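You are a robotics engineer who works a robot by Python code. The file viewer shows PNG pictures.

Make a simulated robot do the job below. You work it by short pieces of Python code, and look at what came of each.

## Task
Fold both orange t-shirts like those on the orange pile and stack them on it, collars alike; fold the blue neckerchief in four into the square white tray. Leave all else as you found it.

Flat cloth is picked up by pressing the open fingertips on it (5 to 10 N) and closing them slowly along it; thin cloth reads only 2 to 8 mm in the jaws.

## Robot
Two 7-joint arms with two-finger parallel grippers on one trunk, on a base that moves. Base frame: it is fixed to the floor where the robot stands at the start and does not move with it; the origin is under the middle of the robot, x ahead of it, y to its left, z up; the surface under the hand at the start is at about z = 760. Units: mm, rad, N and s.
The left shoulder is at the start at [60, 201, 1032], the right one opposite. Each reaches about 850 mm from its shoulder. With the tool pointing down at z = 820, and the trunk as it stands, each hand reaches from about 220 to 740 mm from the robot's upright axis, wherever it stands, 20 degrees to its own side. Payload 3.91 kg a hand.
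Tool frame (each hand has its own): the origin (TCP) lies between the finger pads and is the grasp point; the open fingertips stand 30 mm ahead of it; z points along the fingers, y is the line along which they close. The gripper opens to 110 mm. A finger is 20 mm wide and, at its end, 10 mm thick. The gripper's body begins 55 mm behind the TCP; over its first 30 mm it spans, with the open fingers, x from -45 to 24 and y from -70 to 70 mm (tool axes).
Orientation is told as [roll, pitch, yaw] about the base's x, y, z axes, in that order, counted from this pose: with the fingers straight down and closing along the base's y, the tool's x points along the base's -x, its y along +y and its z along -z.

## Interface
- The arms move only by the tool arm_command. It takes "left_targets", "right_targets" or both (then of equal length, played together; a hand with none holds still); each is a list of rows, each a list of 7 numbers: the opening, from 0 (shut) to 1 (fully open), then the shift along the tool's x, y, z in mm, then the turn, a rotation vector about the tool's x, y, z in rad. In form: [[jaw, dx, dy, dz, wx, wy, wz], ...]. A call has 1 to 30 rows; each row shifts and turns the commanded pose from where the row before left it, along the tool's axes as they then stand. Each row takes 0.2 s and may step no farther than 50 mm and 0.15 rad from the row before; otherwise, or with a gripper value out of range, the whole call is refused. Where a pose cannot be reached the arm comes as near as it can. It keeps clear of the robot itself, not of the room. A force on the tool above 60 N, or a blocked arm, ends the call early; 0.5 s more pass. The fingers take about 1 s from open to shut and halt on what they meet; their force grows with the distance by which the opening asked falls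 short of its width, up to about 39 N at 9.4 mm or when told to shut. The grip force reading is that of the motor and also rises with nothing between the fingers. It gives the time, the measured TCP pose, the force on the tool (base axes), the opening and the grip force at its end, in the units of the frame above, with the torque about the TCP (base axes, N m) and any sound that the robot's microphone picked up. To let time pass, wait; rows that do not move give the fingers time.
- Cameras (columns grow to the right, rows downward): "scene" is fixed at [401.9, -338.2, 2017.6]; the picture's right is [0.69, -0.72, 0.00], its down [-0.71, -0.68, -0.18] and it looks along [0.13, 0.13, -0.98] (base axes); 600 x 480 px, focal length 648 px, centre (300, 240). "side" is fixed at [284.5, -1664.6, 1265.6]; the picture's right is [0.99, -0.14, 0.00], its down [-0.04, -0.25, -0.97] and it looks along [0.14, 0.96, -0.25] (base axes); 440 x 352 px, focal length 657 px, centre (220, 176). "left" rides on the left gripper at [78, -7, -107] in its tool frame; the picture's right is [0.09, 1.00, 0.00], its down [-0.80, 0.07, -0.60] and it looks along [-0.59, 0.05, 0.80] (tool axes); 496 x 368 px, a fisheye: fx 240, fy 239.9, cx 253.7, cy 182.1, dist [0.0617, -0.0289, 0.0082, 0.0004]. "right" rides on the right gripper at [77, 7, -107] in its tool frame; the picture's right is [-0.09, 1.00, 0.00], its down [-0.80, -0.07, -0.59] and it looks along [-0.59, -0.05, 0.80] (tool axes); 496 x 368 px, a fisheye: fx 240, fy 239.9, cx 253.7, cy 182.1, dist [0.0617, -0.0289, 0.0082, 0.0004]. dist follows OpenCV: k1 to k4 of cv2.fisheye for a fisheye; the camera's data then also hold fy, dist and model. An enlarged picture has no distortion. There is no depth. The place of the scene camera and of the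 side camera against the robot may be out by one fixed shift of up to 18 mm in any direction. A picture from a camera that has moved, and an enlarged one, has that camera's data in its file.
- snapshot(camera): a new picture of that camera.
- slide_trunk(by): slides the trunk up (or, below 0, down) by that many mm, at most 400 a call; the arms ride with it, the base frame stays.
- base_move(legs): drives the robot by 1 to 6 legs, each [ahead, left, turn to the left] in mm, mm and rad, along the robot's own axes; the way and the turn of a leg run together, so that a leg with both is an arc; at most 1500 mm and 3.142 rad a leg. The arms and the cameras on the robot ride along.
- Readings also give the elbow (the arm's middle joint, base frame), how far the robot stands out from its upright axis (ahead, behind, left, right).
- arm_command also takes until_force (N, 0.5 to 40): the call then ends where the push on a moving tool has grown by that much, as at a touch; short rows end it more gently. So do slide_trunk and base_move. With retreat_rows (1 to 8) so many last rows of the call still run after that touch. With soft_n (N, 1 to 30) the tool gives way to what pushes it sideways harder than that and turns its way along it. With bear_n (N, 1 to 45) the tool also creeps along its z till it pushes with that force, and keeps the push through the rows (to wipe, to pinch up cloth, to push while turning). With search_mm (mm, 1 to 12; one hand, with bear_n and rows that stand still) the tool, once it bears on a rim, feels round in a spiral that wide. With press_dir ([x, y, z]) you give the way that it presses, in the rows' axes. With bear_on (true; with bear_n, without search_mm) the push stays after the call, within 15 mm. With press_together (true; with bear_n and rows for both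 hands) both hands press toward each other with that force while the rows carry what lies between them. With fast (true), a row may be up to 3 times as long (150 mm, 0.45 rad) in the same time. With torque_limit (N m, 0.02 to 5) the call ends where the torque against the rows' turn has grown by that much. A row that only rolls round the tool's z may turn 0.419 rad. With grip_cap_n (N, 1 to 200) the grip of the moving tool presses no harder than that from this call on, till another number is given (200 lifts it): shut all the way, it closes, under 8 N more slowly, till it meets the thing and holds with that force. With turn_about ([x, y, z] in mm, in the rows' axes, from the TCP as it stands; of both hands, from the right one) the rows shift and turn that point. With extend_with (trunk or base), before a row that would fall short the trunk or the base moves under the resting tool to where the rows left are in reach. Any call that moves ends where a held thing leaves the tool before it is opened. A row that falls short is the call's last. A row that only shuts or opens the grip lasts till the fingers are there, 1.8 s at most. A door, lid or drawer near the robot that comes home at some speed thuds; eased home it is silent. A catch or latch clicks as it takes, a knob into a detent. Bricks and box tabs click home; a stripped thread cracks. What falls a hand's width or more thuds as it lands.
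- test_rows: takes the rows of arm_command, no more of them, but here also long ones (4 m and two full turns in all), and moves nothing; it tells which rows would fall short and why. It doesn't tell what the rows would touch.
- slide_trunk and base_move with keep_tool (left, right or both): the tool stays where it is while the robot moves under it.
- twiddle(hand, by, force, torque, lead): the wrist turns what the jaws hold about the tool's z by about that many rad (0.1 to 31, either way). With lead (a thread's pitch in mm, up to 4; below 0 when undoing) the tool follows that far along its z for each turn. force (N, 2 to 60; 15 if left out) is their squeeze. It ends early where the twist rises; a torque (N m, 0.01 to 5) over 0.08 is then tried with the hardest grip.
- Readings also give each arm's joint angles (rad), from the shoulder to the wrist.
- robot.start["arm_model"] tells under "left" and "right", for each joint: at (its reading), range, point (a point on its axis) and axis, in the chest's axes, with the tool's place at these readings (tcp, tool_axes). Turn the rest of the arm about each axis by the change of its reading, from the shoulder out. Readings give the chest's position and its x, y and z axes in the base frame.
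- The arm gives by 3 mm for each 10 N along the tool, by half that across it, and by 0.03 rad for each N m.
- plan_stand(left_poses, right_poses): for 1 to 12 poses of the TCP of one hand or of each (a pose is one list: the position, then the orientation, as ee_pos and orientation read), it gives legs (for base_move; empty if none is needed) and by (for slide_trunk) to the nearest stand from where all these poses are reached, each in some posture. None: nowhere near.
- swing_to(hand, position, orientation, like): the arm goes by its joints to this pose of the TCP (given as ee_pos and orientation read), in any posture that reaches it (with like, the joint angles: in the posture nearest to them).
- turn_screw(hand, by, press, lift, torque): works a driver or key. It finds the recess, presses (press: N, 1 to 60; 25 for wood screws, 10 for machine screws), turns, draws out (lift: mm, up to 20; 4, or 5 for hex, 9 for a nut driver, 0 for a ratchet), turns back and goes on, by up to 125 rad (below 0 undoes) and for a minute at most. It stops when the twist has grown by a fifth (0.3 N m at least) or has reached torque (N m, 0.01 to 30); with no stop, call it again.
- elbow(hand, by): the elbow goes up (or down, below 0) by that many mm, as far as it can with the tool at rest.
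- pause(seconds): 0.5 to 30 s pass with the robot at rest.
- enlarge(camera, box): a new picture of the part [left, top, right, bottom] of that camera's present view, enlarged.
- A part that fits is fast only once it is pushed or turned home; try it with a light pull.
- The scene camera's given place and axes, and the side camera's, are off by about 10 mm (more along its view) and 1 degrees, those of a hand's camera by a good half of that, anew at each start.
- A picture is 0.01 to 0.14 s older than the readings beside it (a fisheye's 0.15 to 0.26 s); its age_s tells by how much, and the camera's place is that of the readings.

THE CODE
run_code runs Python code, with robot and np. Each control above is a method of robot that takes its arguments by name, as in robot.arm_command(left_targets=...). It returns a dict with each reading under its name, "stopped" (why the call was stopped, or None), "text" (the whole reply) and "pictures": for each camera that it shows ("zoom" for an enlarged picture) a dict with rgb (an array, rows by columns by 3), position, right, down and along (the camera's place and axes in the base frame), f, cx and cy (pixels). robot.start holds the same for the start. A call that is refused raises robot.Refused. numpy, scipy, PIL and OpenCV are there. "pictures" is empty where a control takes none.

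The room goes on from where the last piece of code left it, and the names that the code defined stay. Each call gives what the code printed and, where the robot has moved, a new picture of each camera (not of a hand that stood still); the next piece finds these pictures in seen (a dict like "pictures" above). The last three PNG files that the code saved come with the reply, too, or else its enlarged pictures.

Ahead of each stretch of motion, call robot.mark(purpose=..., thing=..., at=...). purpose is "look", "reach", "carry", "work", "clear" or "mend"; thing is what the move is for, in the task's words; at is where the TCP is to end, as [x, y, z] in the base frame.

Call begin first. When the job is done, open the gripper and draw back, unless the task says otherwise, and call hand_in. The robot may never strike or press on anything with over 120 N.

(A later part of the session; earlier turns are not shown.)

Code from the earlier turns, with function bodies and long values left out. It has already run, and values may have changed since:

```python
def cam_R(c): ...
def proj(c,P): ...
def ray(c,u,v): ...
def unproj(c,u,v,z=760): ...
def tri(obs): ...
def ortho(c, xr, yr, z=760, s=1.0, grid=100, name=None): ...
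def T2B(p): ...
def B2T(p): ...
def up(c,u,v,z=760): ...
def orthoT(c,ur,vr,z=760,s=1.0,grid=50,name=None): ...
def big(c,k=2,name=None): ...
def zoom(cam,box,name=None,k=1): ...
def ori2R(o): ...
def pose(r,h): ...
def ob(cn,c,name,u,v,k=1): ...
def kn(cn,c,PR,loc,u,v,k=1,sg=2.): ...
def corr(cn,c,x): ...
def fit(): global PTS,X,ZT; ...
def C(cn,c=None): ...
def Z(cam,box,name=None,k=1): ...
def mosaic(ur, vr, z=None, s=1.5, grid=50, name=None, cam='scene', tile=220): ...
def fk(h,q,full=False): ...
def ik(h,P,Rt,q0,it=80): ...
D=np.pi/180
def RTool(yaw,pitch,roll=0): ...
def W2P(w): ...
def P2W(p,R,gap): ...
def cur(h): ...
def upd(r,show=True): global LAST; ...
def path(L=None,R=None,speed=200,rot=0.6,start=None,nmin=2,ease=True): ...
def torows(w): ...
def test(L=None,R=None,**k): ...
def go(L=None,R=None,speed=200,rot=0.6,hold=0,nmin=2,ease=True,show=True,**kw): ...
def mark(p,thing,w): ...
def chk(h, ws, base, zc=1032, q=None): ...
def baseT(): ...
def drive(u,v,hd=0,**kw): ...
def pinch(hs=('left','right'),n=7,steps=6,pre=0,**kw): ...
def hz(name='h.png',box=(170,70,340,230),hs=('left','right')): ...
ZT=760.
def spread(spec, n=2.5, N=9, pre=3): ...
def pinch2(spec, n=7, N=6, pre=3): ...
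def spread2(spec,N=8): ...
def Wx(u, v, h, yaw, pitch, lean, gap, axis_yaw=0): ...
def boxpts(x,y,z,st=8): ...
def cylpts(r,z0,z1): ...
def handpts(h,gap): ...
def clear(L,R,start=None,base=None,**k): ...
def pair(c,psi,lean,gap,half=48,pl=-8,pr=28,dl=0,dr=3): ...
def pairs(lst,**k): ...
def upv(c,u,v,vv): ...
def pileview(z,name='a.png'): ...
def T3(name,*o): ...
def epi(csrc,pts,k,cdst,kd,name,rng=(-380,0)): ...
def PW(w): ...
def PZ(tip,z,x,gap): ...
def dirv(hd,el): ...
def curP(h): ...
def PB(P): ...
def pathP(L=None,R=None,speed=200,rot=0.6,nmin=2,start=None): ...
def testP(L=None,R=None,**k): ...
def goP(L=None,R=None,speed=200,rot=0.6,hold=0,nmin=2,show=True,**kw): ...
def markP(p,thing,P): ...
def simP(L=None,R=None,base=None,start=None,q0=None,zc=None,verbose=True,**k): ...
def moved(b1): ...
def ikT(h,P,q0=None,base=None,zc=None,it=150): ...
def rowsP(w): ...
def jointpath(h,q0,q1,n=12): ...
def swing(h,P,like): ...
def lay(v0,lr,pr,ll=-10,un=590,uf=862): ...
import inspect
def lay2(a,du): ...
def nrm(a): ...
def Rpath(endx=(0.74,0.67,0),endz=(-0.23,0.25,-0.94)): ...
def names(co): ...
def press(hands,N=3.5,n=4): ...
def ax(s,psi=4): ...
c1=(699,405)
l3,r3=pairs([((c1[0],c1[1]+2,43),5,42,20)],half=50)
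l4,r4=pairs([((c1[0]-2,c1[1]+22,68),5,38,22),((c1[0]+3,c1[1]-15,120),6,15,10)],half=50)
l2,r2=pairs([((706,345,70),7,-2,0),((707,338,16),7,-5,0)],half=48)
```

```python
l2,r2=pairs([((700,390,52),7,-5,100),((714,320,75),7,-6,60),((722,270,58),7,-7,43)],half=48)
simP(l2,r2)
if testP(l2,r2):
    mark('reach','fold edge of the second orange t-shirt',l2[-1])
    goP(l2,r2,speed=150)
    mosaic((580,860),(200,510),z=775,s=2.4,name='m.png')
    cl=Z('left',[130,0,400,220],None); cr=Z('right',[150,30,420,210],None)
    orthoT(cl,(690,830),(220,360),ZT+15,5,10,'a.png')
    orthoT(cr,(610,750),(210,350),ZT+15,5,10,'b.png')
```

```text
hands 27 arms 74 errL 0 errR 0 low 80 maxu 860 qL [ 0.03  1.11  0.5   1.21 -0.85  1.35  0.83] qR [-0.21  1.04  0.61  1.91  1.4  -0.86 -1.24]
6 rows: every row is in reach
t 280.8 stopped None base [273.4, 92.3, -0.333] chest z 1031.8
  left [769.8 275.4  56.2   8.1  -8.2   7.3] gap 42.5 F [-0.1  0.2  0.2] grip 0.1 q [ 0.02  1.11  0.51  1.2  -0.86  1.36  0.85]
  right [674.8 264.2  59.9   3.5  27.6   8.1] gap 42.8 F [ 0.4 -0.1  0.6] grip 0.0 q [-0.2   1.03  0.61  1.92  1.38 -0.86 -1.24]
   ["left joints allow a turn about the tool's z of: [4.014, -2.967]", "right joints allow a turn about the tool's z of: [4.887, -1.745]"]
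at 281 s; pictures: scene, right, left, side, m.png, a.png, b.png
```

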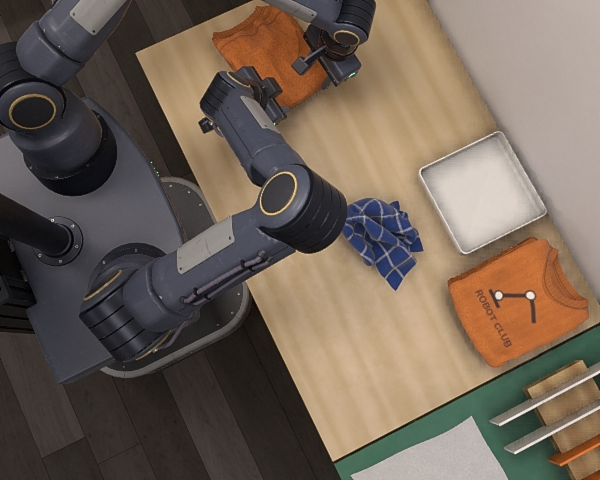

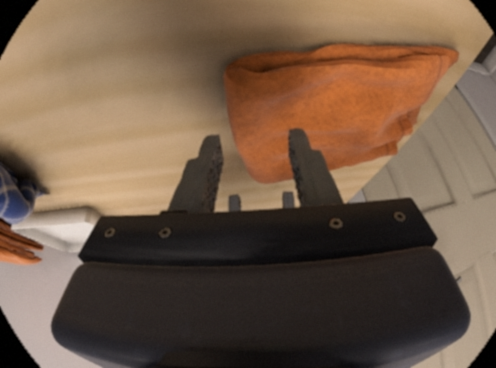

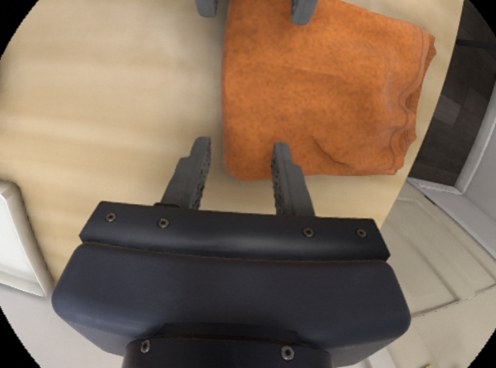

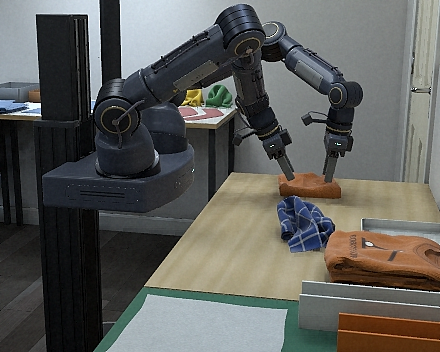

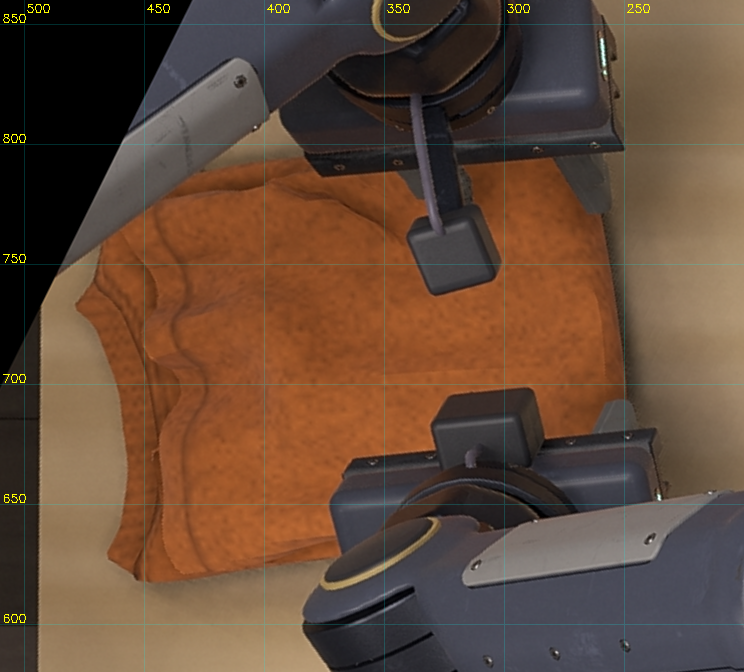

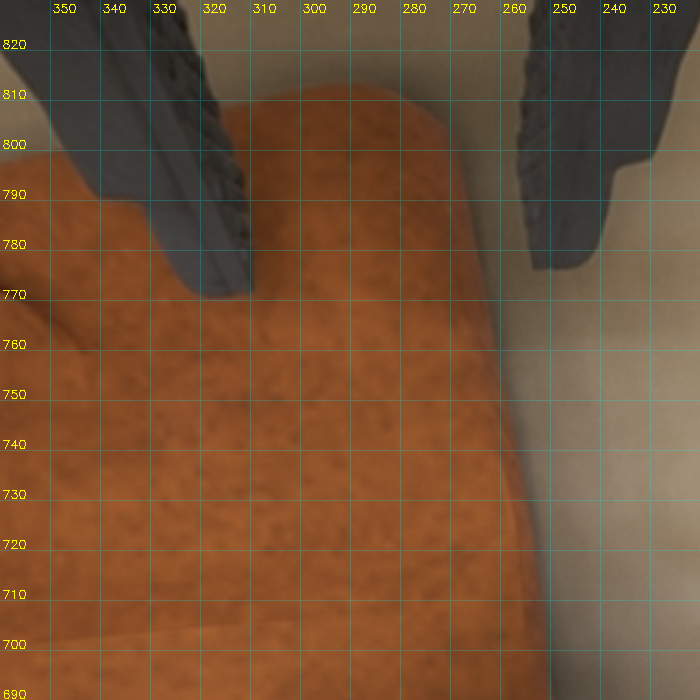

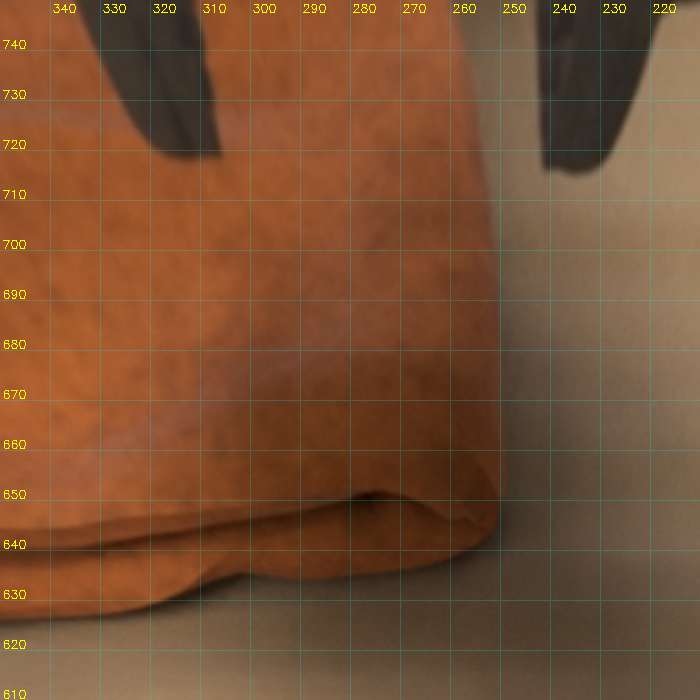

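```python
g=[((723,273.5,8.5),8.4,-7,43),((720,293,8.5),8.4,-7,0)]
cy=[((716,318,75),8.4,2,0),((708,365,170),8.4,15,0),((705,385,245),15,28,0),((720,300,300),50,40,0),((760,180,320),90,44,0)]
l2,r2=pairs(g+cy,half=48)
simP(l2,r2)
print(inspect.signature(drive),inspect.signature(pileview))
pileview(ZT+60)
cd=Z('side',[315,215,440,300],'b.png',2)
```

```text
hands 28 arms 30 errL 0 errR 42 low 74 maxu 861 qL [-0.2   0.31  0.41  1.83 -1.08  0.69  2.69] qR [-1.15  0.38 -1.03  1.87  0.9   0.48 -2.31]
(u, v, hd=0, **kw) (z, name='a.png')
at 281 s; pictures: a.png, b.png
```

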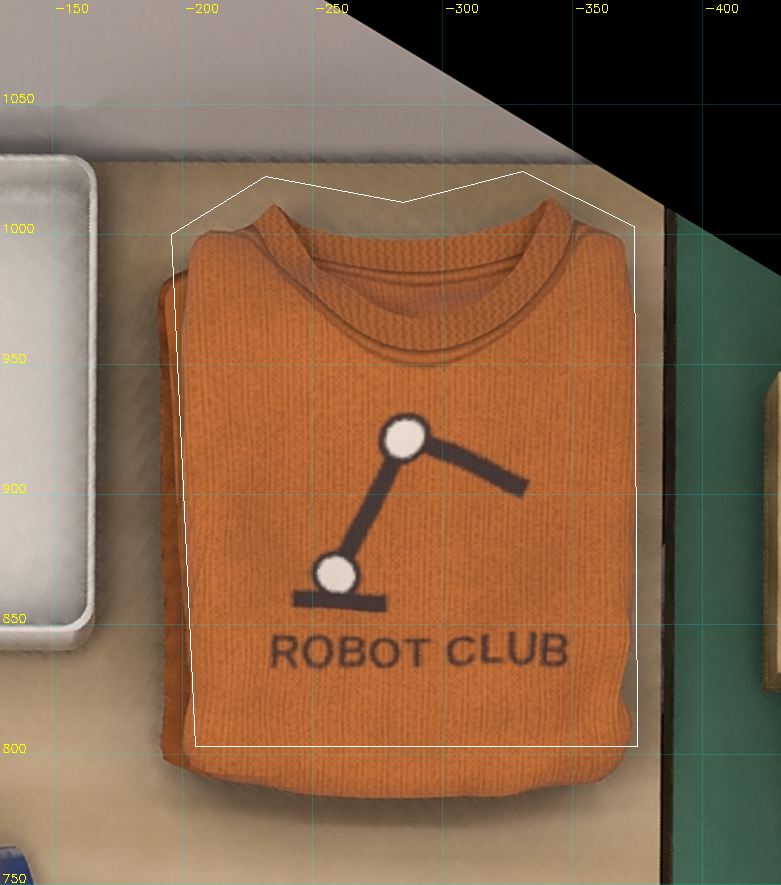

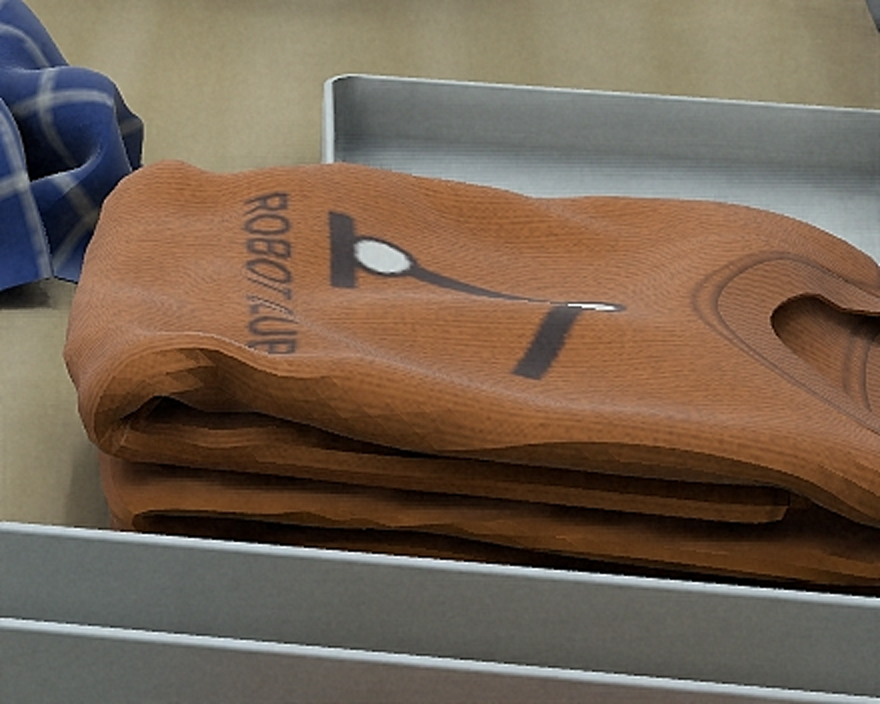

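```python
def trial(cy,**k):
    l2,r2=pairs(g+cy,half=48,**k)
    simP(l2,r2); return testP(l2,r2,speed=600,rot=0.7)
for cy in ([((716,318,75),8.4,2,0),((708,365,170),8.4,15,0),((705,385,245),15,28,0),((720,300,300),50,40,0),((760,180,320),90,44,0)],
           [((716,318,75),8.4,2,0),((708,360,170),8.4,10,0),((705,365,245),15,15,0),((740,280,300),50,20,0),((800,150,320),90,25,0)],
           [((716,318,75),8.4,2,0),((708,360,170),8.4,10,0),((705,365,245),15,15,0),((760,280,290),50,10,0),((800,150,320),90,10,0)]):
    print(trial(cy))
```

```text
hands 28 arms 30 errL 0 errR 42 low 74 maxu 861 qL [-0.2   0.31  0.41  1.83 -1.08  0.69  2.69] qR [-1.15  0.38 -1.03  1.87  0.9   0.48 -2.31]
17 rows: right hand would fall short: row 15, 16, 17 (row 15: joint 7 at its end (1 is at the shoulder); short by 24.0 mm and 0.105 rad; another posture of the arm reaches the last pose; with extend_with the robot looks for a place from which the rows are in reach)
False
hands 27 arms 52 errL 0 errR 463 low 74 maxu 861 qL [-0.22  0.59  0.45  1.33 -0.72  1.09  2.32] qR [ 0.94  1.33  1.94  1.81  1.4  -1.52 -2.97]
16 rows: right hand would fall short: row 13, 14, 15, 16 (row 13: joint 7 at its end (1 is at the shoulder); short by 32.0 mm and 0.14 rad; another posture of the arm reaches the last pose; with extend_with the robot looks for a place from which the rows are in reach)
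False
hands 27 arms 53 errL 0 errR 341 low 74 maxu 861 qL [-0.23  0.74  0.46  1.02 -0.58  1.43  2.19] qR [ 0.25  1.58  2.36  1.64  1.46 -1.98 -2.97]
16 rows: every row is in reach
True
at 281 s; pictures: scene, side
```

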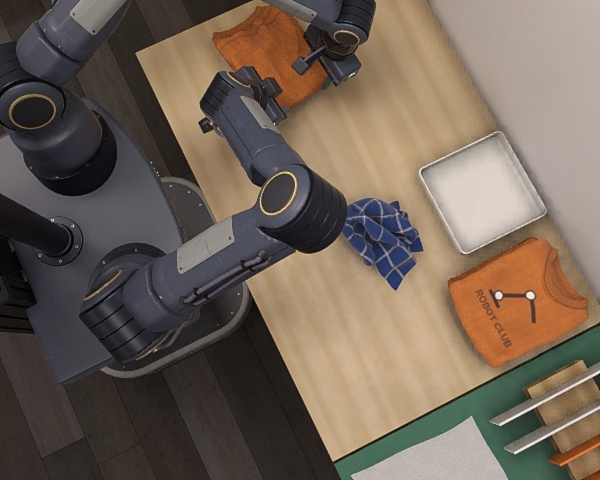

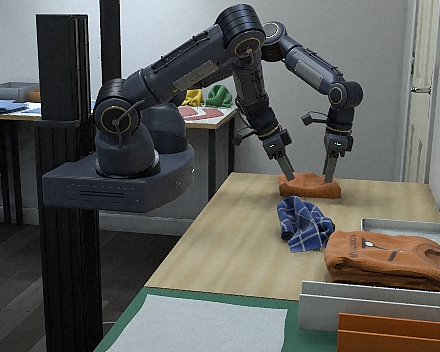

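```python
import io, contextlib
def eq(item,stand=(228,-80,-6)):
    (u,v,h),psi,lean,gap=item
    b=baseT(); a=(b[2]-stand[2])*D
    du,dv=u-stand[0],v-stand[1]
    return ((b[0]+np.cos(a)*du-np.sin(a)*dv, b[1]+np.sin(a)*du+np.cos(a)*dv,h),psi+b[2]-stand[2],lean,gap)
PLACE=[((1015,-287,290),90,44,0),((1010,-287,235),90,44,0),((930,-287,190),90,46,0),((825,-287,95),90,48,0),((780,-287,140),90,48,0)]
def quiet(f,*a,**k):
    s=io.StringIO()
    with contextlib.redirect_stdout(s): r=f(*a,**k)
    return r,s.getvalue()
def realtest(items,**k):
    l2,r2=pairs(items,half=48,**k)
    return quiet(testP,l2,r2,speed=3000,rot=3.0,nmin=1)
base=[((716,318,75),8.4,2,0),((708,360,170),8.4,12,0)]
opts={
'a':[((705,375,245),12,30,0),((730,300,300),30,48,0),((800,160,320),60,50,0),((900,60,310),96,44,0)],
'b':[((705,375,245),12,25,0),((700,250,300),20,45,0),((740,100,320),50,50,0),((900,60,310),96,44,0)],
'c':[((705,365,245),15,15,0),((760,280,290),50,10,0),((800,150,320),90,10,0),((900,60,310),96,44,0)],
'd':[((705,375,245),15,28,0),((780,280,300),50,40,0),((900,60,310),96,44,0)],
'e':[((705,375,245),15,28,0),((780,280,300),45,55,0),((850,150,310),75,55,0),((900,60,310),96,44,0)],
}
for k,o in opts.items():
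    print(k,realtest(g+base+o+[eq(p) for p in PLACE]))
```

```text
a (False, '7 rows: right hand would fall short: row 5, 6 (row 5: joint 7 at its end (1 is at the shoulder); short by 55.0 mm and 0.175 rad; another posture of the arm reaches the last pose; with extend_with the robot looks for a place from which the rows are in reach)\n')
b (False, '7 rows: right hand would fall short: row 5, 6 (row 5: joint 7 at its end (1 is at the shoulder); short by 37.0 mm and 0.209 rad; another posture of the arm reaches the last pose; with extend_with the robot looks for a place from which the rows are in reach)\n')
c (False, '8 rows: left hand would fall short: row 6, 7, 8 (row 6: the arm would meet the other arm; short by 22.0 mm and 0.087 rad; the last pose is in reach with the trunk moved by 100.0 mm; with extend_with the robot looks for a place from which the rows are in reach)\n')
d (False, '7 rows: left hand would fall short: row 6, 7 (row 6: the arm would meet the other arm; short by 112.0 mm and 0.157 rad; the last pose is in reach with the trunk moved by 100.0 mm; with extend_with the robot looks for a place from which the rows are in reach)\nright hand would fall short: row 5, 6, 7 (row 5: joint 7 at its end (1 is at the shoulder); short by 66.0 mm and 0.209 rad; another posture of the arm reaches the last pose; with extend_with the robot looks for a place from which the rows are in reach)\n')
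e (True, '7 rows: every row is in reach\n')
at 281 s; pictures: scene, side
```

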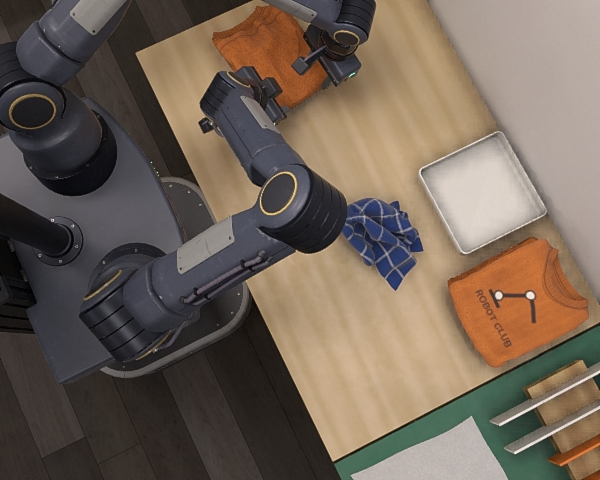

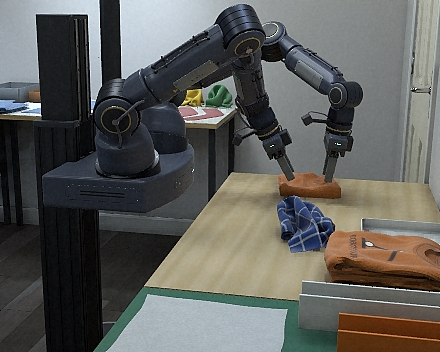

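```python
def realtest(items,speed=420,rot=1.0,**k):
    l2,r2=pairs(items,half=48,**k)
    ok,s=quiet(testP,l2,r2,speed=speed,rot=rot,nmin=1)
    return ok,s[:260].replace('\n',' ')
opts.update({
'f':[((705,380,245),15,35,0),((770,300,300),40,60,0),((850,160,310),72,60,0),((900,60,310),96,50,0)],
'g':[((705,380,245),15,30,0),((790,290,300),45,55,0),((870,150,300),78,55,0),((930,60,300),96,48,0)],
'h':[((705,380,245),15,30,0),((760,280,290),45,50,0),((830,150,300),75,52,0),((900,60,300),96,50,0)],
})
for k,o in opts.items():
    print(k,realtest(g+base+o+[eq(p) for p in PLACE]))
```

```text
a (False, '21 rows: left hand would fall short: row 16 (row 16: joint 4 at its end (1 is at the shoulder); short by 4.0 mm and 0.0 rad; the last pose is in reach with the trunk moved by 100.0 mm; with extend_with the robot looks for a place from which the rows are in rea')
b (False, '22 rows: left hand would fall short: row 17 (row 17: joint 4 at its end (1 is at the shoulder); short by 12.0 mm and 0.0 rad; the last pose is in reach with the trunk moved by 100.0 mm; with extend_with the robot looks for a place from which the rows are in re')
c (False, '22 rows: left hand would fall short: row 14, 15, 16, 17, 18, 19, 20, 21, 22 (row 14: the arm would meet the other arm; short by 18.0 mm and 0.122 rad; the last pose is in reach with the trunk moved by 100.0 mm; with extend_with the robot looks for a place from')
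d (False, '20 rows: left hand would fall short: row 13, 14, 15, 16, 17, 18, 19 (row 13: the arm would meet the other arm; short by 48.0 mm and 0.157 rad; the last pose is in reach with the trunk moved by 100.0 mm; with extend_with the robot looks for a place from which t')
e (False, '21 rows: left hand would fall short: row 16 (row 16: joint 4 at its end (1 is at the shoulder); short by 4.0 mm and 0.0 rad; the last pose is in reach with the trunk moved by 100.0 mm; with extend_with the robot looks for a place from which the rows are in rea')
f (False, '22 rows: left hand would fall short: row 17 (row 17: joint 4 at its end (1 is at the shoulder); short by 10.0 mm and 0.0 rad; the last pose is in reach with the trunk moved by 100.0 mm; with extend_with the robot looks for a place from which the rows are in re')
g (False, '21 rows: left hand would fall short: row 16 (row 16: joint 4 at its end (1 is at the shoulder); short by 9.0 mm and 0.0 rad; the last pose is in reach with the trunk moved by 100.0 mm; with extend_with the robot looks for a place from which the rows are in rea')
h (False, '21 rows: left hand would fall short: row 16 (row 16: joint 4 at its end (1 is at the shoulder); short by 9.0 mm and 0.0 rad; the last pose is in reach with the trunk moved by 100.0 mm; with extend_with the robot looks for a place from which the rows are in rea')
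at 281 s; pictures: scene, side
```

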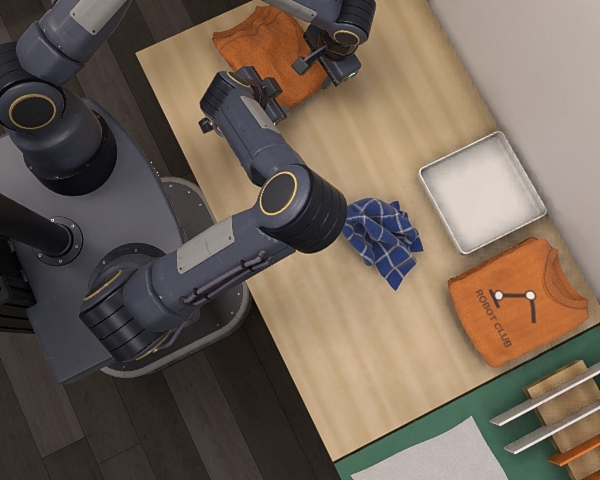

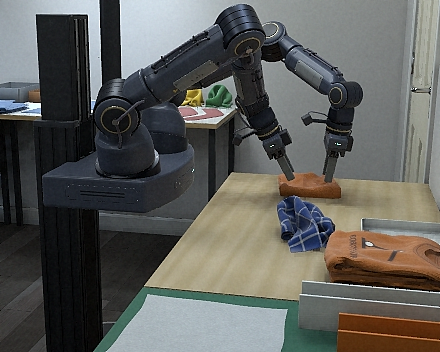

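```python
STAND=(238,-85,-6)
PLACE=[((1005,-287,285),90,50,0),((1005,-287,240),90,50,0),((930,-287,190),90,48,0),((825,-287,95),90,48,0),((780,-287,140),90,48,0)]
for k,o in opts.items():
    print(k,realtest(g+base+o+[eq(p,STAND) for p in PLACE],speed=330,rot=0.9))
```

```text
a (False, '24 rows: right hand would fall short: row 14, 15, 16, 17 (row 14: joint 7 at its end (1 is at the shoulder); short by 44.0 mm and 0.175 rad; another posture of the arm reaches the last pose; with extend_with the robot looks for a place from which the rows are ')
b (False, '25 rows: right hand would fall short: row 14, 15, 16, 17, 18, 19 (row 14: joint 7 at its end (1 is at the shoulder); short by 20.0 mm and 0.105 rad; another posture of the arm reaches the last pose; with extend_with the robot looks for a place from which the r')
c (False, '25 rows: left hand would fall short: row 16, 17, 18, 19, 20, 21, 22, 23, 24, 25 (row 16: the arm would meet the other arm; short by 22.0 mm and 0.122 rad; the last pose is in reach with the trunk moved by 100.0 mm; with extend_with the robot looks for a place ')
d (False, '23 rows: left hand would fall short: row 15, 16, 17, 18, 19, 20, 21 (row 15: the arm would meet the other arm; short by 54.0 mm and 0.157 rad; the last pose is in reach with the trunk moved by 100.0 mm; with extend_with the robot looks for a place from which t')
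e (True, '24 rows: every row is in reach ')
f (True, '25 rows: every row is in reach ')
g (True, '24 rows: every row is in reach ')
h (True, '24 rows: every row is in reach ')
at 281 s; pictures: scene, side
```

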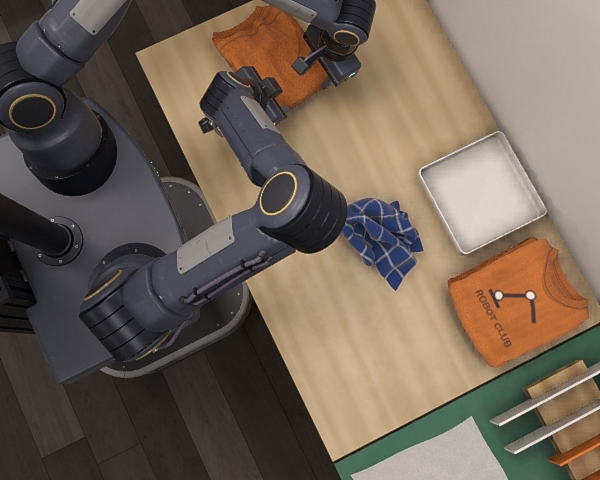

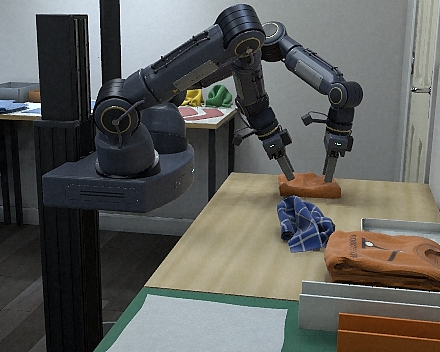

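```python
l2,r2=pairs([g[0]],half=48)
if testP(l2,r2):
    mark('reach','fold edge of the second orange t-shirt',l2[-1])
    goP(l2,r2,speed=70,show=True)
    pinch2({'left':1,'right':1},n=5,N=6)
    hz()
    cd=Z('side',[260,150,370,220],'b.png',2)
```

```text
3 rows: every row is in reach
t 282.9 stopped None base [273.4, 92.3, -0.333] chest z 1031.8
  left [770.3 281.6   9.1   9.4  -8.    7.2] gap 42.5 F [-0.1 -0.8  1.6] grip 0.2 q [ 0.04  1.18  0.46  1.21 -0.88  1.27  0.87]
  right [675.5 266.8  11.5   4.5  27.5   8.1] gap 42.8 F [ 0.8 -0.4  1.6] grip 0.0 q [-0.2   1.15  0.54  1.9   1.23 -0.83 -1.14]
   ["left joints allow a turn about the tool's z of: [4.014, -2.967]", "right joints allow a turn about the tool's z of: [4.712, -5.411]"]
t 286.3 stopped None base [273.4, 92.3, -0.333] chest z 1031.9
  left [766.6 300.7   9.1   9.4  -7.7   7.3] gap 6.5 F [ 0.5 -1.   4.2] grip 31.0 q [ 0.08  1.15  0.45  1.25 -0.88  1.24  0.85]
  right [674.9 286.8  12.5   4.2  27.7   8.4] gap 7.5 F [ 0.  -1.6  4.5] grip 23.8 q [-0.24  1.18  0.55  1.86  1.25 -0.84 -1.14]
   ["left joints allow a turn about the tool's z of: [4.014, -2.967]", "right joints allow a turn about the tool's z of: [4.712, -1.92]"]
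at 286 s; pictures: scene, right, left, side, h.png, b.png
```

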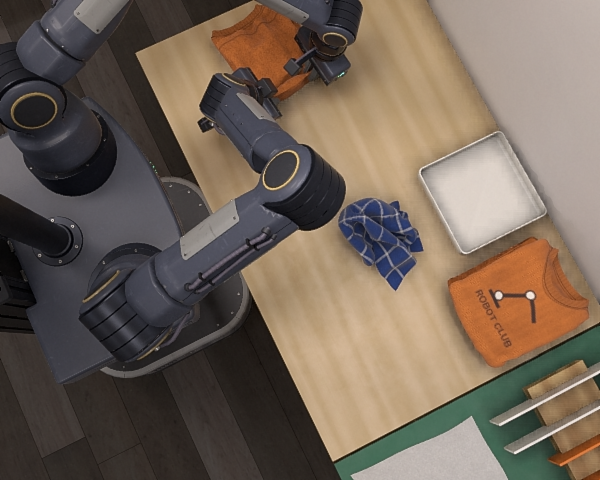

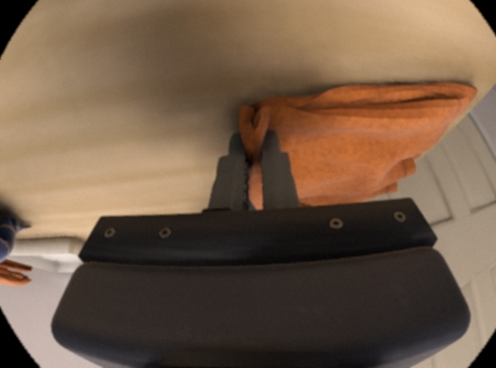

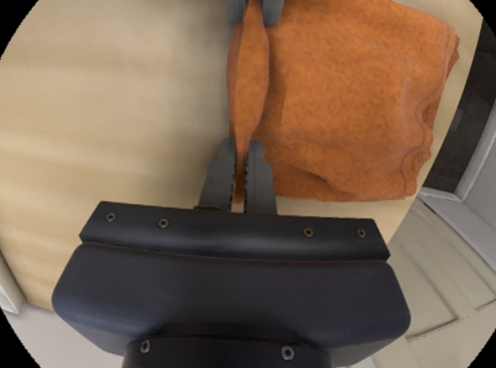

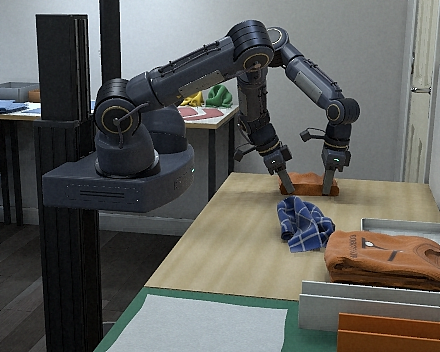

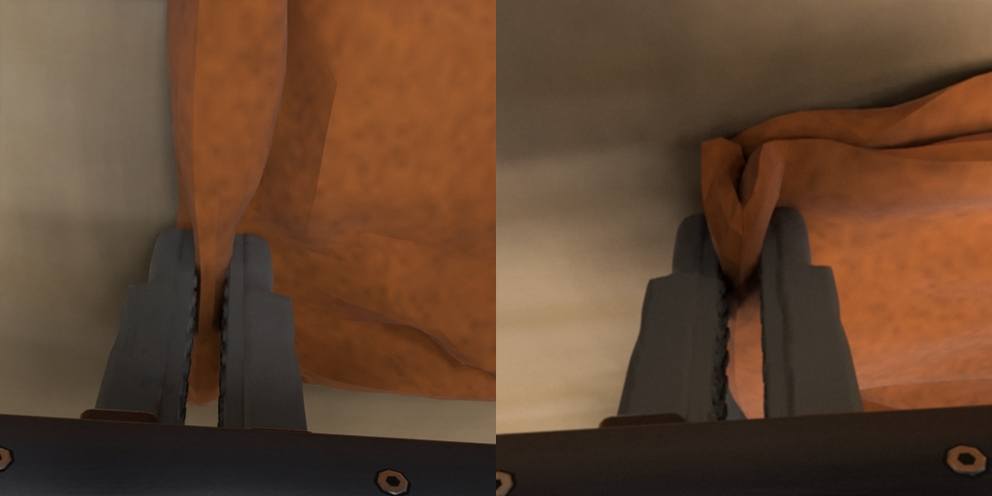

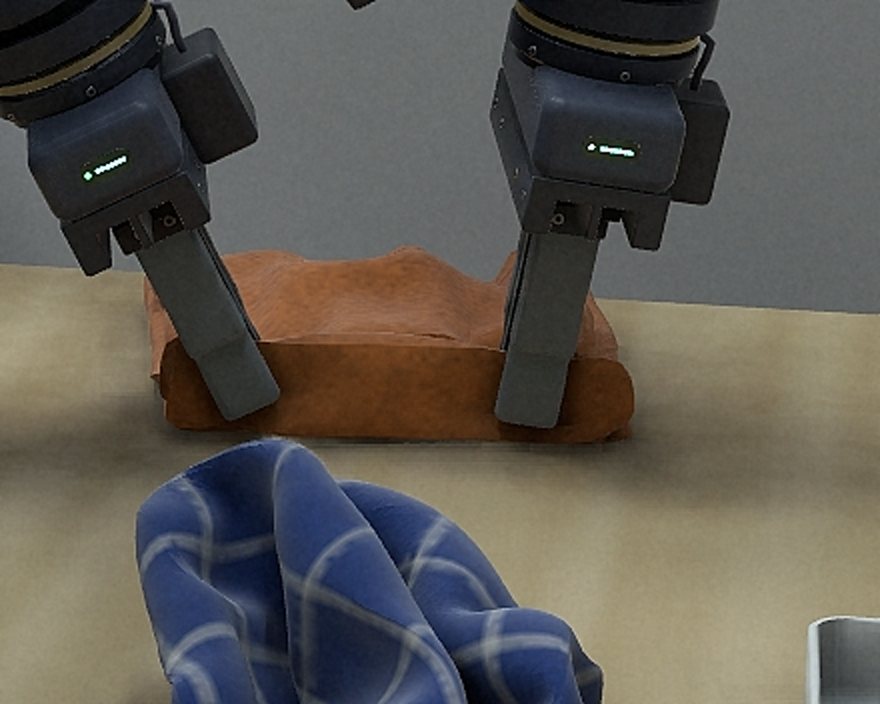

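```python
cy=base+opts['g']
cy[-1]=((920,60,305),96,50,0)
l2,r2=pairs(cy,half=47)
if testP(l2,r2,speed=170,rot=0.6):
    mark('carry','second orange t-shirt',l2[-1])
    goP(l2,r2,speed=170,rot=0.6)
    cd=Z('side',[290,60,440,220],'b.png',2)
    hz()
```

```text
25 rows: every row is in reach
t 293.2 stopped None base [273.4, 92.3, -0.333] chest z 1031.5
  left [915.8 107.5 303.2  89.7  -5.  -50.1] gap 6.5 F [ 0.1 -0.4 -0.4] grip 30.1 q [-0.97  1.   -0.75  1.13 -0.12  0.52  2.23]
  right [924.7  14.  306.9 118.2  17.5 -53.4] gap 7.1 F [ 0.2  0.1 -0.4] grip 22.6 q [-0.31  0.67 -0.63  1.26  1.08  0.86 -2.69]
   ["left joints allow a turn about the tool's z of: [5.76, -1.396]", "right joints allow a turn about the tool's z of: [5.76, -0.349]"]
at 294 s; pictures: scene, right, left, side, b.png, h.png
```

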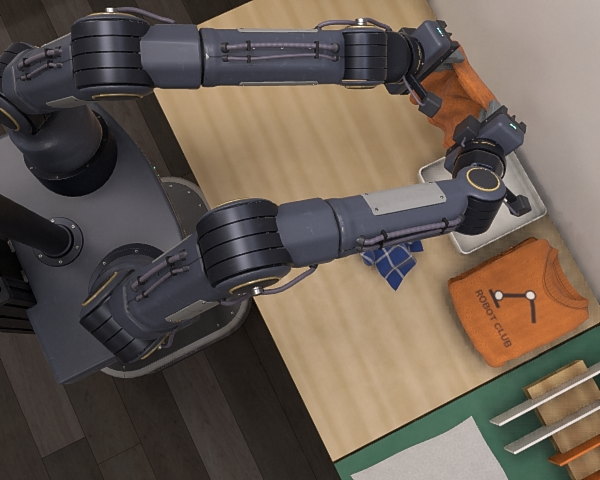

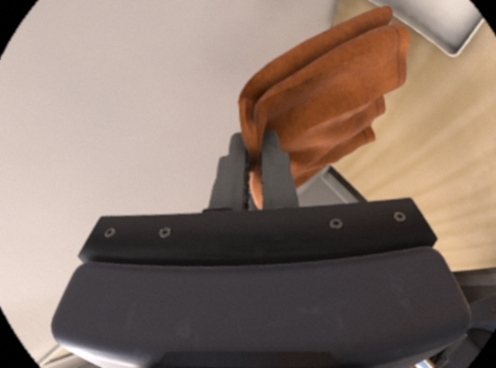

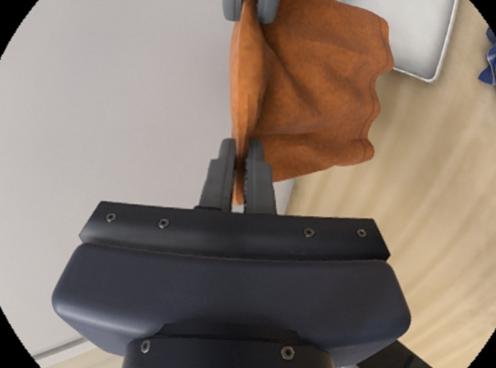

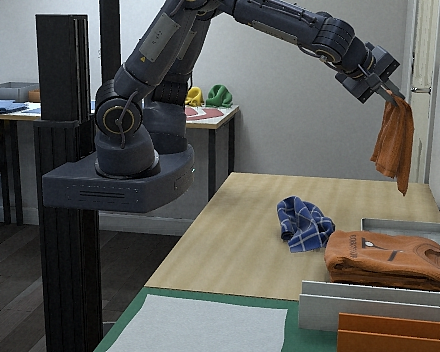

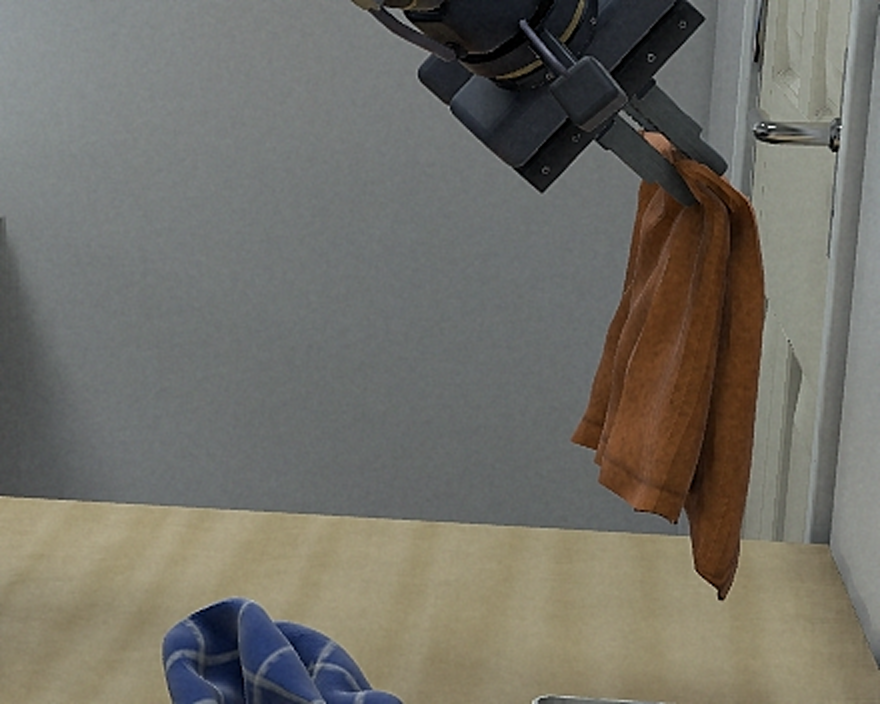

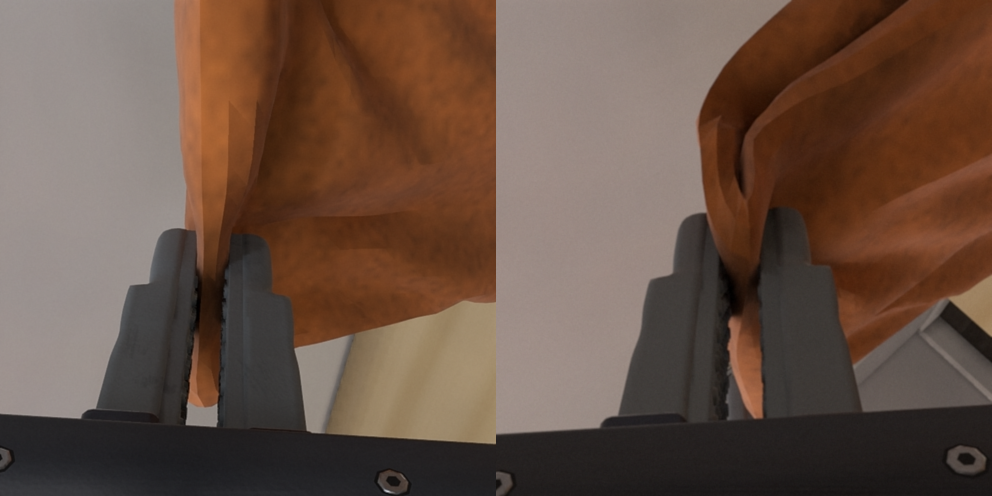

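```python
mark('carry','second orange t-shirt',[914,-274,305,90,0,0,0])
drive(*STAND)
print(baseT(),cur('left'),cur('right'))
cd=Z('side',[290,70,440,310],'b.png',2)
cl=Z('left',[230,0,470,220],'a.png',2)
cr=Z('right',[230,0,450,200],'c.png',2)
```

```text
t 296.0 stopped None base [193.7, -152.4, -0.439] chest z 1031.5
  left [ 913.7 -228.1  303.5   83.5   -5.   -50.1] gap 6.5 F [ 0.1 -0.5 -0.3] grip 30.0 q [-0.97  1.   -0.75  1.13 -0.12  0.52  2.23]
  right [ 912.2 -322.4  306.6  112.    17.6  -53.4] gap 7.1 F [0.6 0.3 0. ] grip 22.1 q [-0.31  0.67 -0.63  1.26  1.08  0.86 -2.69]
baseT [232.9 -80.6  -6. ]
[232.92 -80.6   -6.04] [ 913.74 -228.1   303.52   83.51   -4.98  -50.08    0.  ] [ 912.16 -322.35  306.65  111.98   17.59  -53.4     0.  ]
at 297 s; pictures: scene, right, left, side, b.png, a.png, c.png
```

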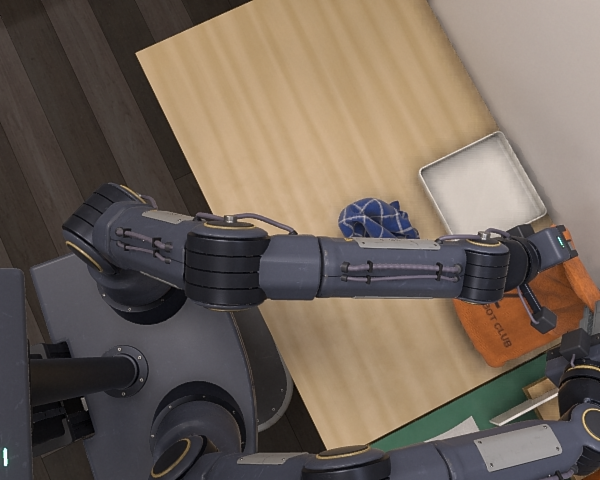

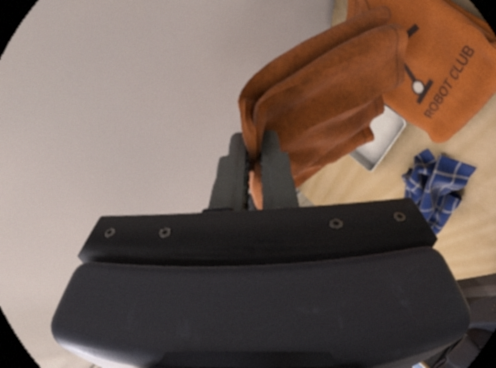

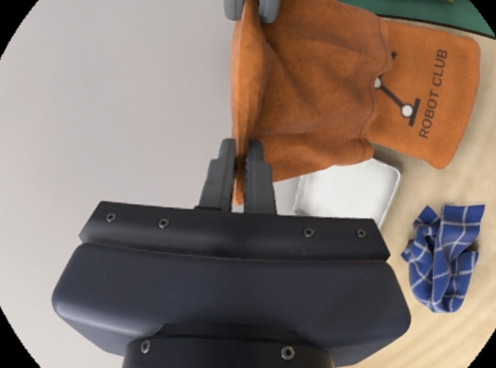

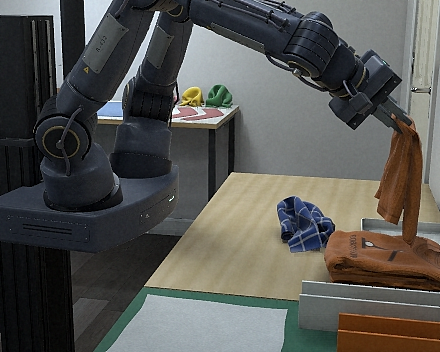

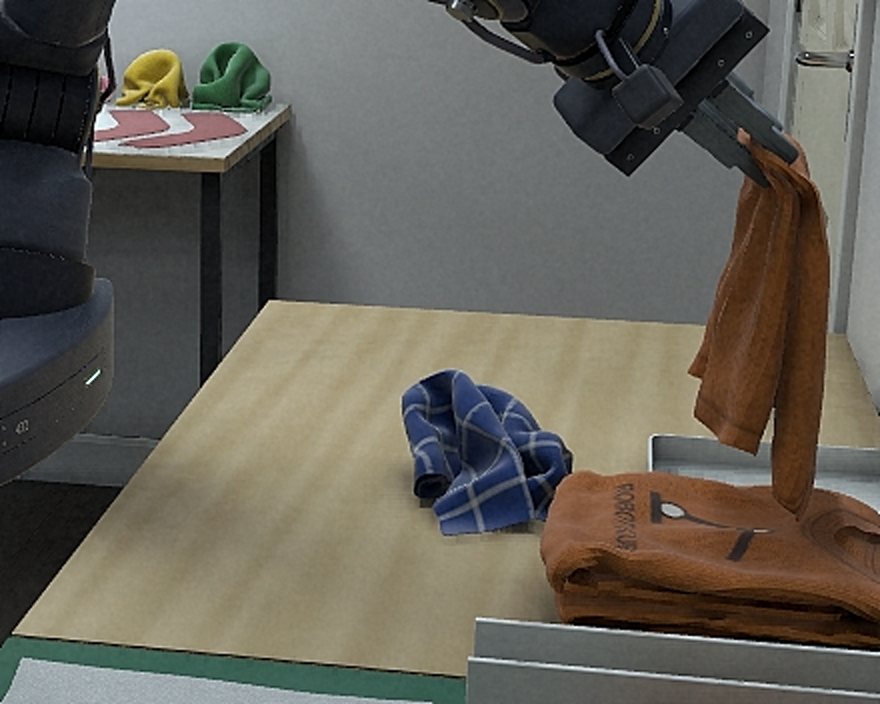

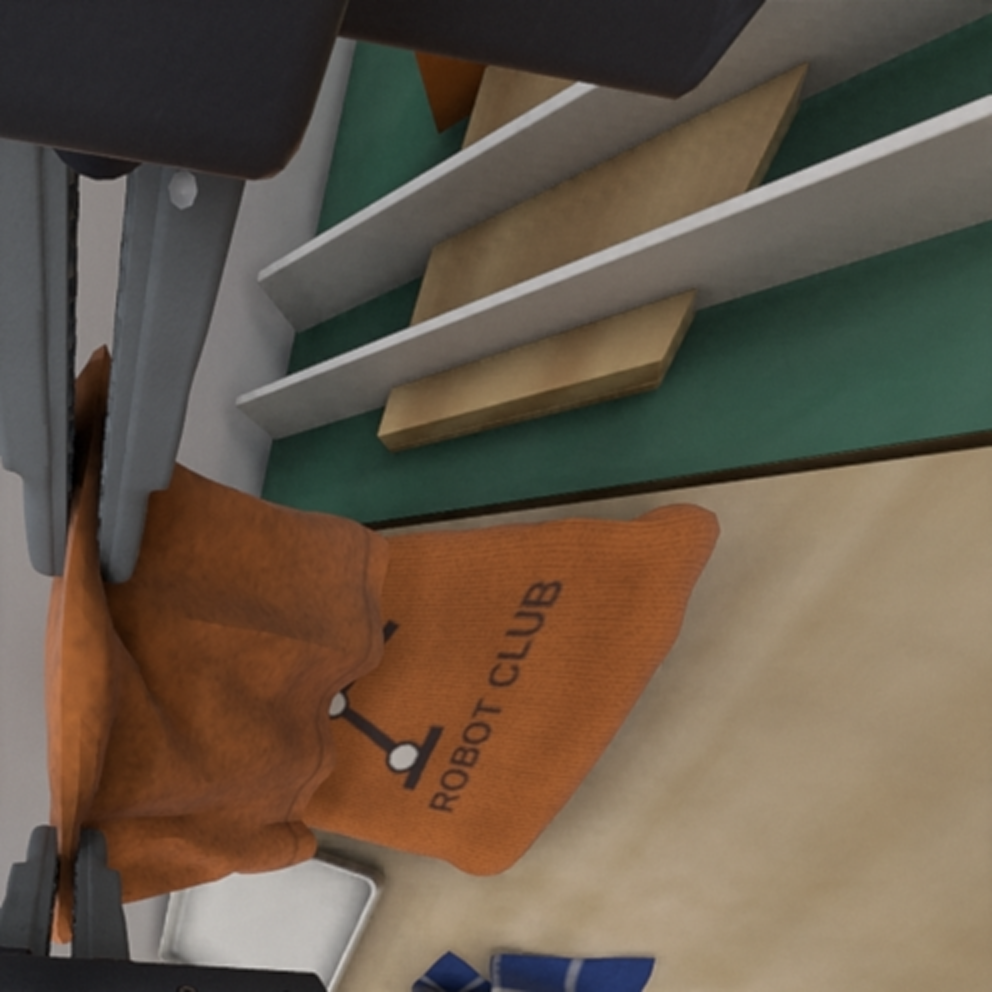

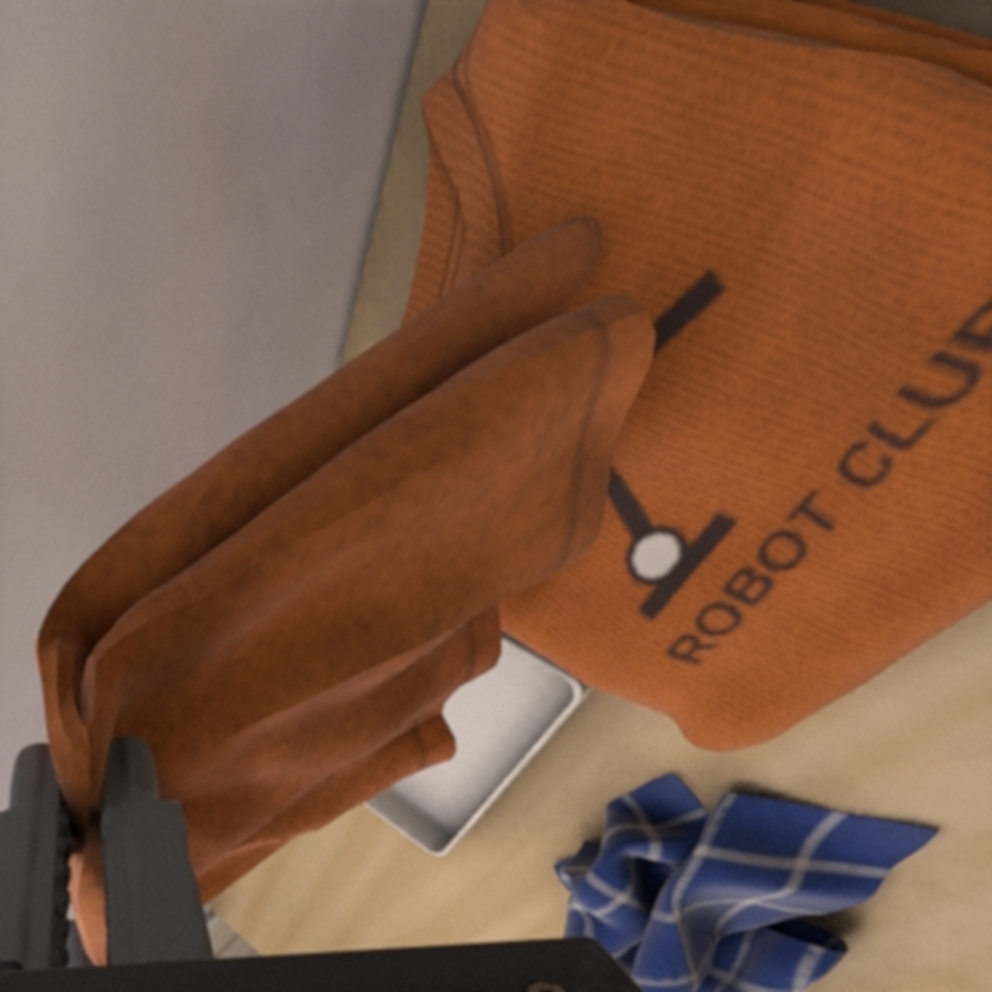

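```python
T3('front corner R',(cd,800,519,2),(cr,597,222,2))
T3('hem corner R',(cd,757,455,2),(cr,615,295,2))
T3('hem corner L',(cd,690,374,2),(cr,455,750,2))
T3('hem corner L',(cd,690,374,2),(cl,312,855,2))
T3('ball',(cd,672,510,2),(cr,657,553,2))
T3('ball',(cl,405,757,2),(cr,657,553,2))
T3('arm end',(cd,733,558,2),(cr,716,280,2))
cs=Z('scene',[500,220,600,340],'a.png',1.6)
```

```text
front corner R [ 934.7 -348.6   98.6] [3.2 3.2]
hem corner R [ 908.  -353.4  138.5] [1.8 1.8]
hem corner L [ 876.  -211.1  146.2] [0.7 0.7]
hem corner L [ 876.8 -203.9  144.5] [1.1 1.1]
ball [ 868.8 -260.5   68.1] [1.2 1.2]
ball [ 870.6 -257.7   64. ] [0.2 0.2]
arm end [ 902.9 -332.2   65.7] [0.6 0.6]
at 297 s; pictures: a.png
```

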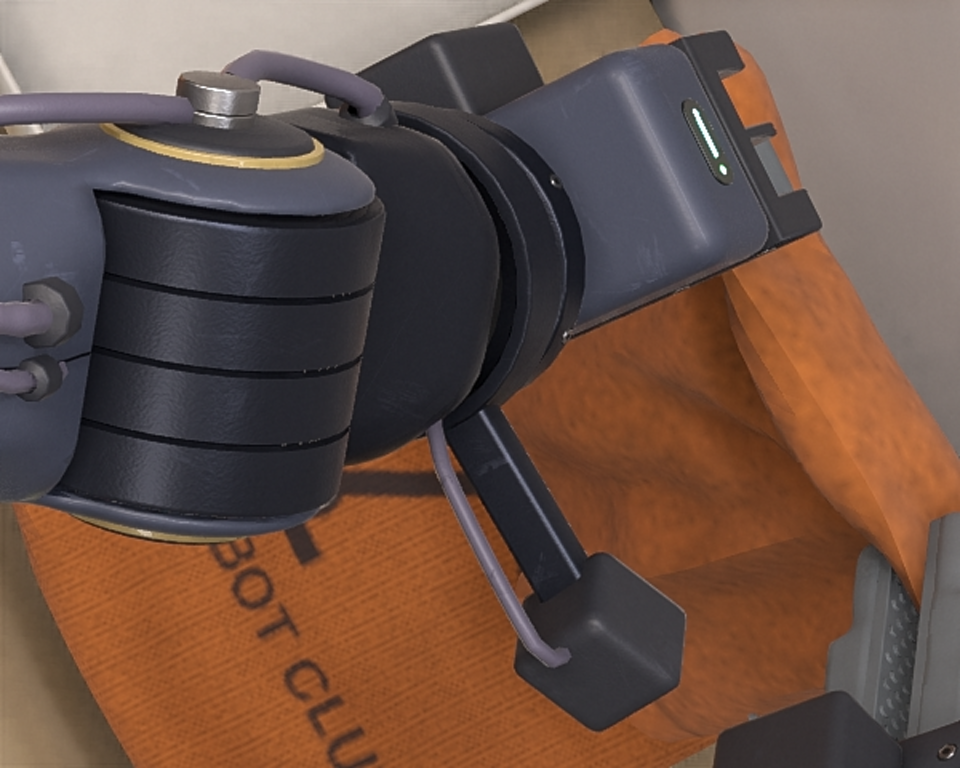

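```python
P1=[((985,-284,303),90,51,0),((1007,-285,275),90,52,0),((1008,-285,228),90,52,0)]
P2=[((985,-285,203),90,51,0),((925,-285,165),90,49,0),((865,-285,125),90,48,0),((830,-285,100),90,48,0)]
l2,r2=pairs(P1+P2,half=47.5)
simP(l2,r2)
ok=testP(l2,r2,speed=150)
l2,r2=pairs(P1,half=47.5)
if ok and testP(l2,r2,speed=110):
    mark('carry','second orange t-shirt',l2[-1])
    goP(l2,r2,speed=110)
    cd=Z('side',[310,130,440,300],'b.png',2)
    cl=Z('left',[230,0,470,220],'a.png',2)
    cr=Z('right',[230,0,450,200],'c.png',2)
```

```text
hands 28 arms 83 errL 0 errR 0 low 102 maxu 1018 qL [-1.14  1.32 -0.84  1.53 -0.01  0.05  2.49] qR [ 0.65  0.83  0.54  1.67  0.62  0.22 -2.97]
14 rows: every row is in reach
9 rows: every row is in reach
t 300.2 stopped None base [193.8, -152.3, -0.439] chest z 1031.6
  left [1007.7 -237.8  228.8   83.8   -5.   -52.3] gap 6.5 F [ 0.2 -0.2 -0.4] grip 30.2 q [-0.71  1.28 -0.7   0.75 -0.07  0.51  2.21]
  right [1008.1 -331.3  232.   112.7   16.9  -55.4] gap 7.1 F [ 0.3 -0.1  0.2] grip 22.3 q [-0.11  1.02 -0.55  0.83  1.17  0.87 -2.67]
   ["left joints allow a turn about the tool's z of: [5.585, -1.047]", "right joints allow a turn about the tool's z of: [5.585, -0.349]"]
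at 301 s; pictures: scene, right, left, side, b.png, a.png, c.png
```

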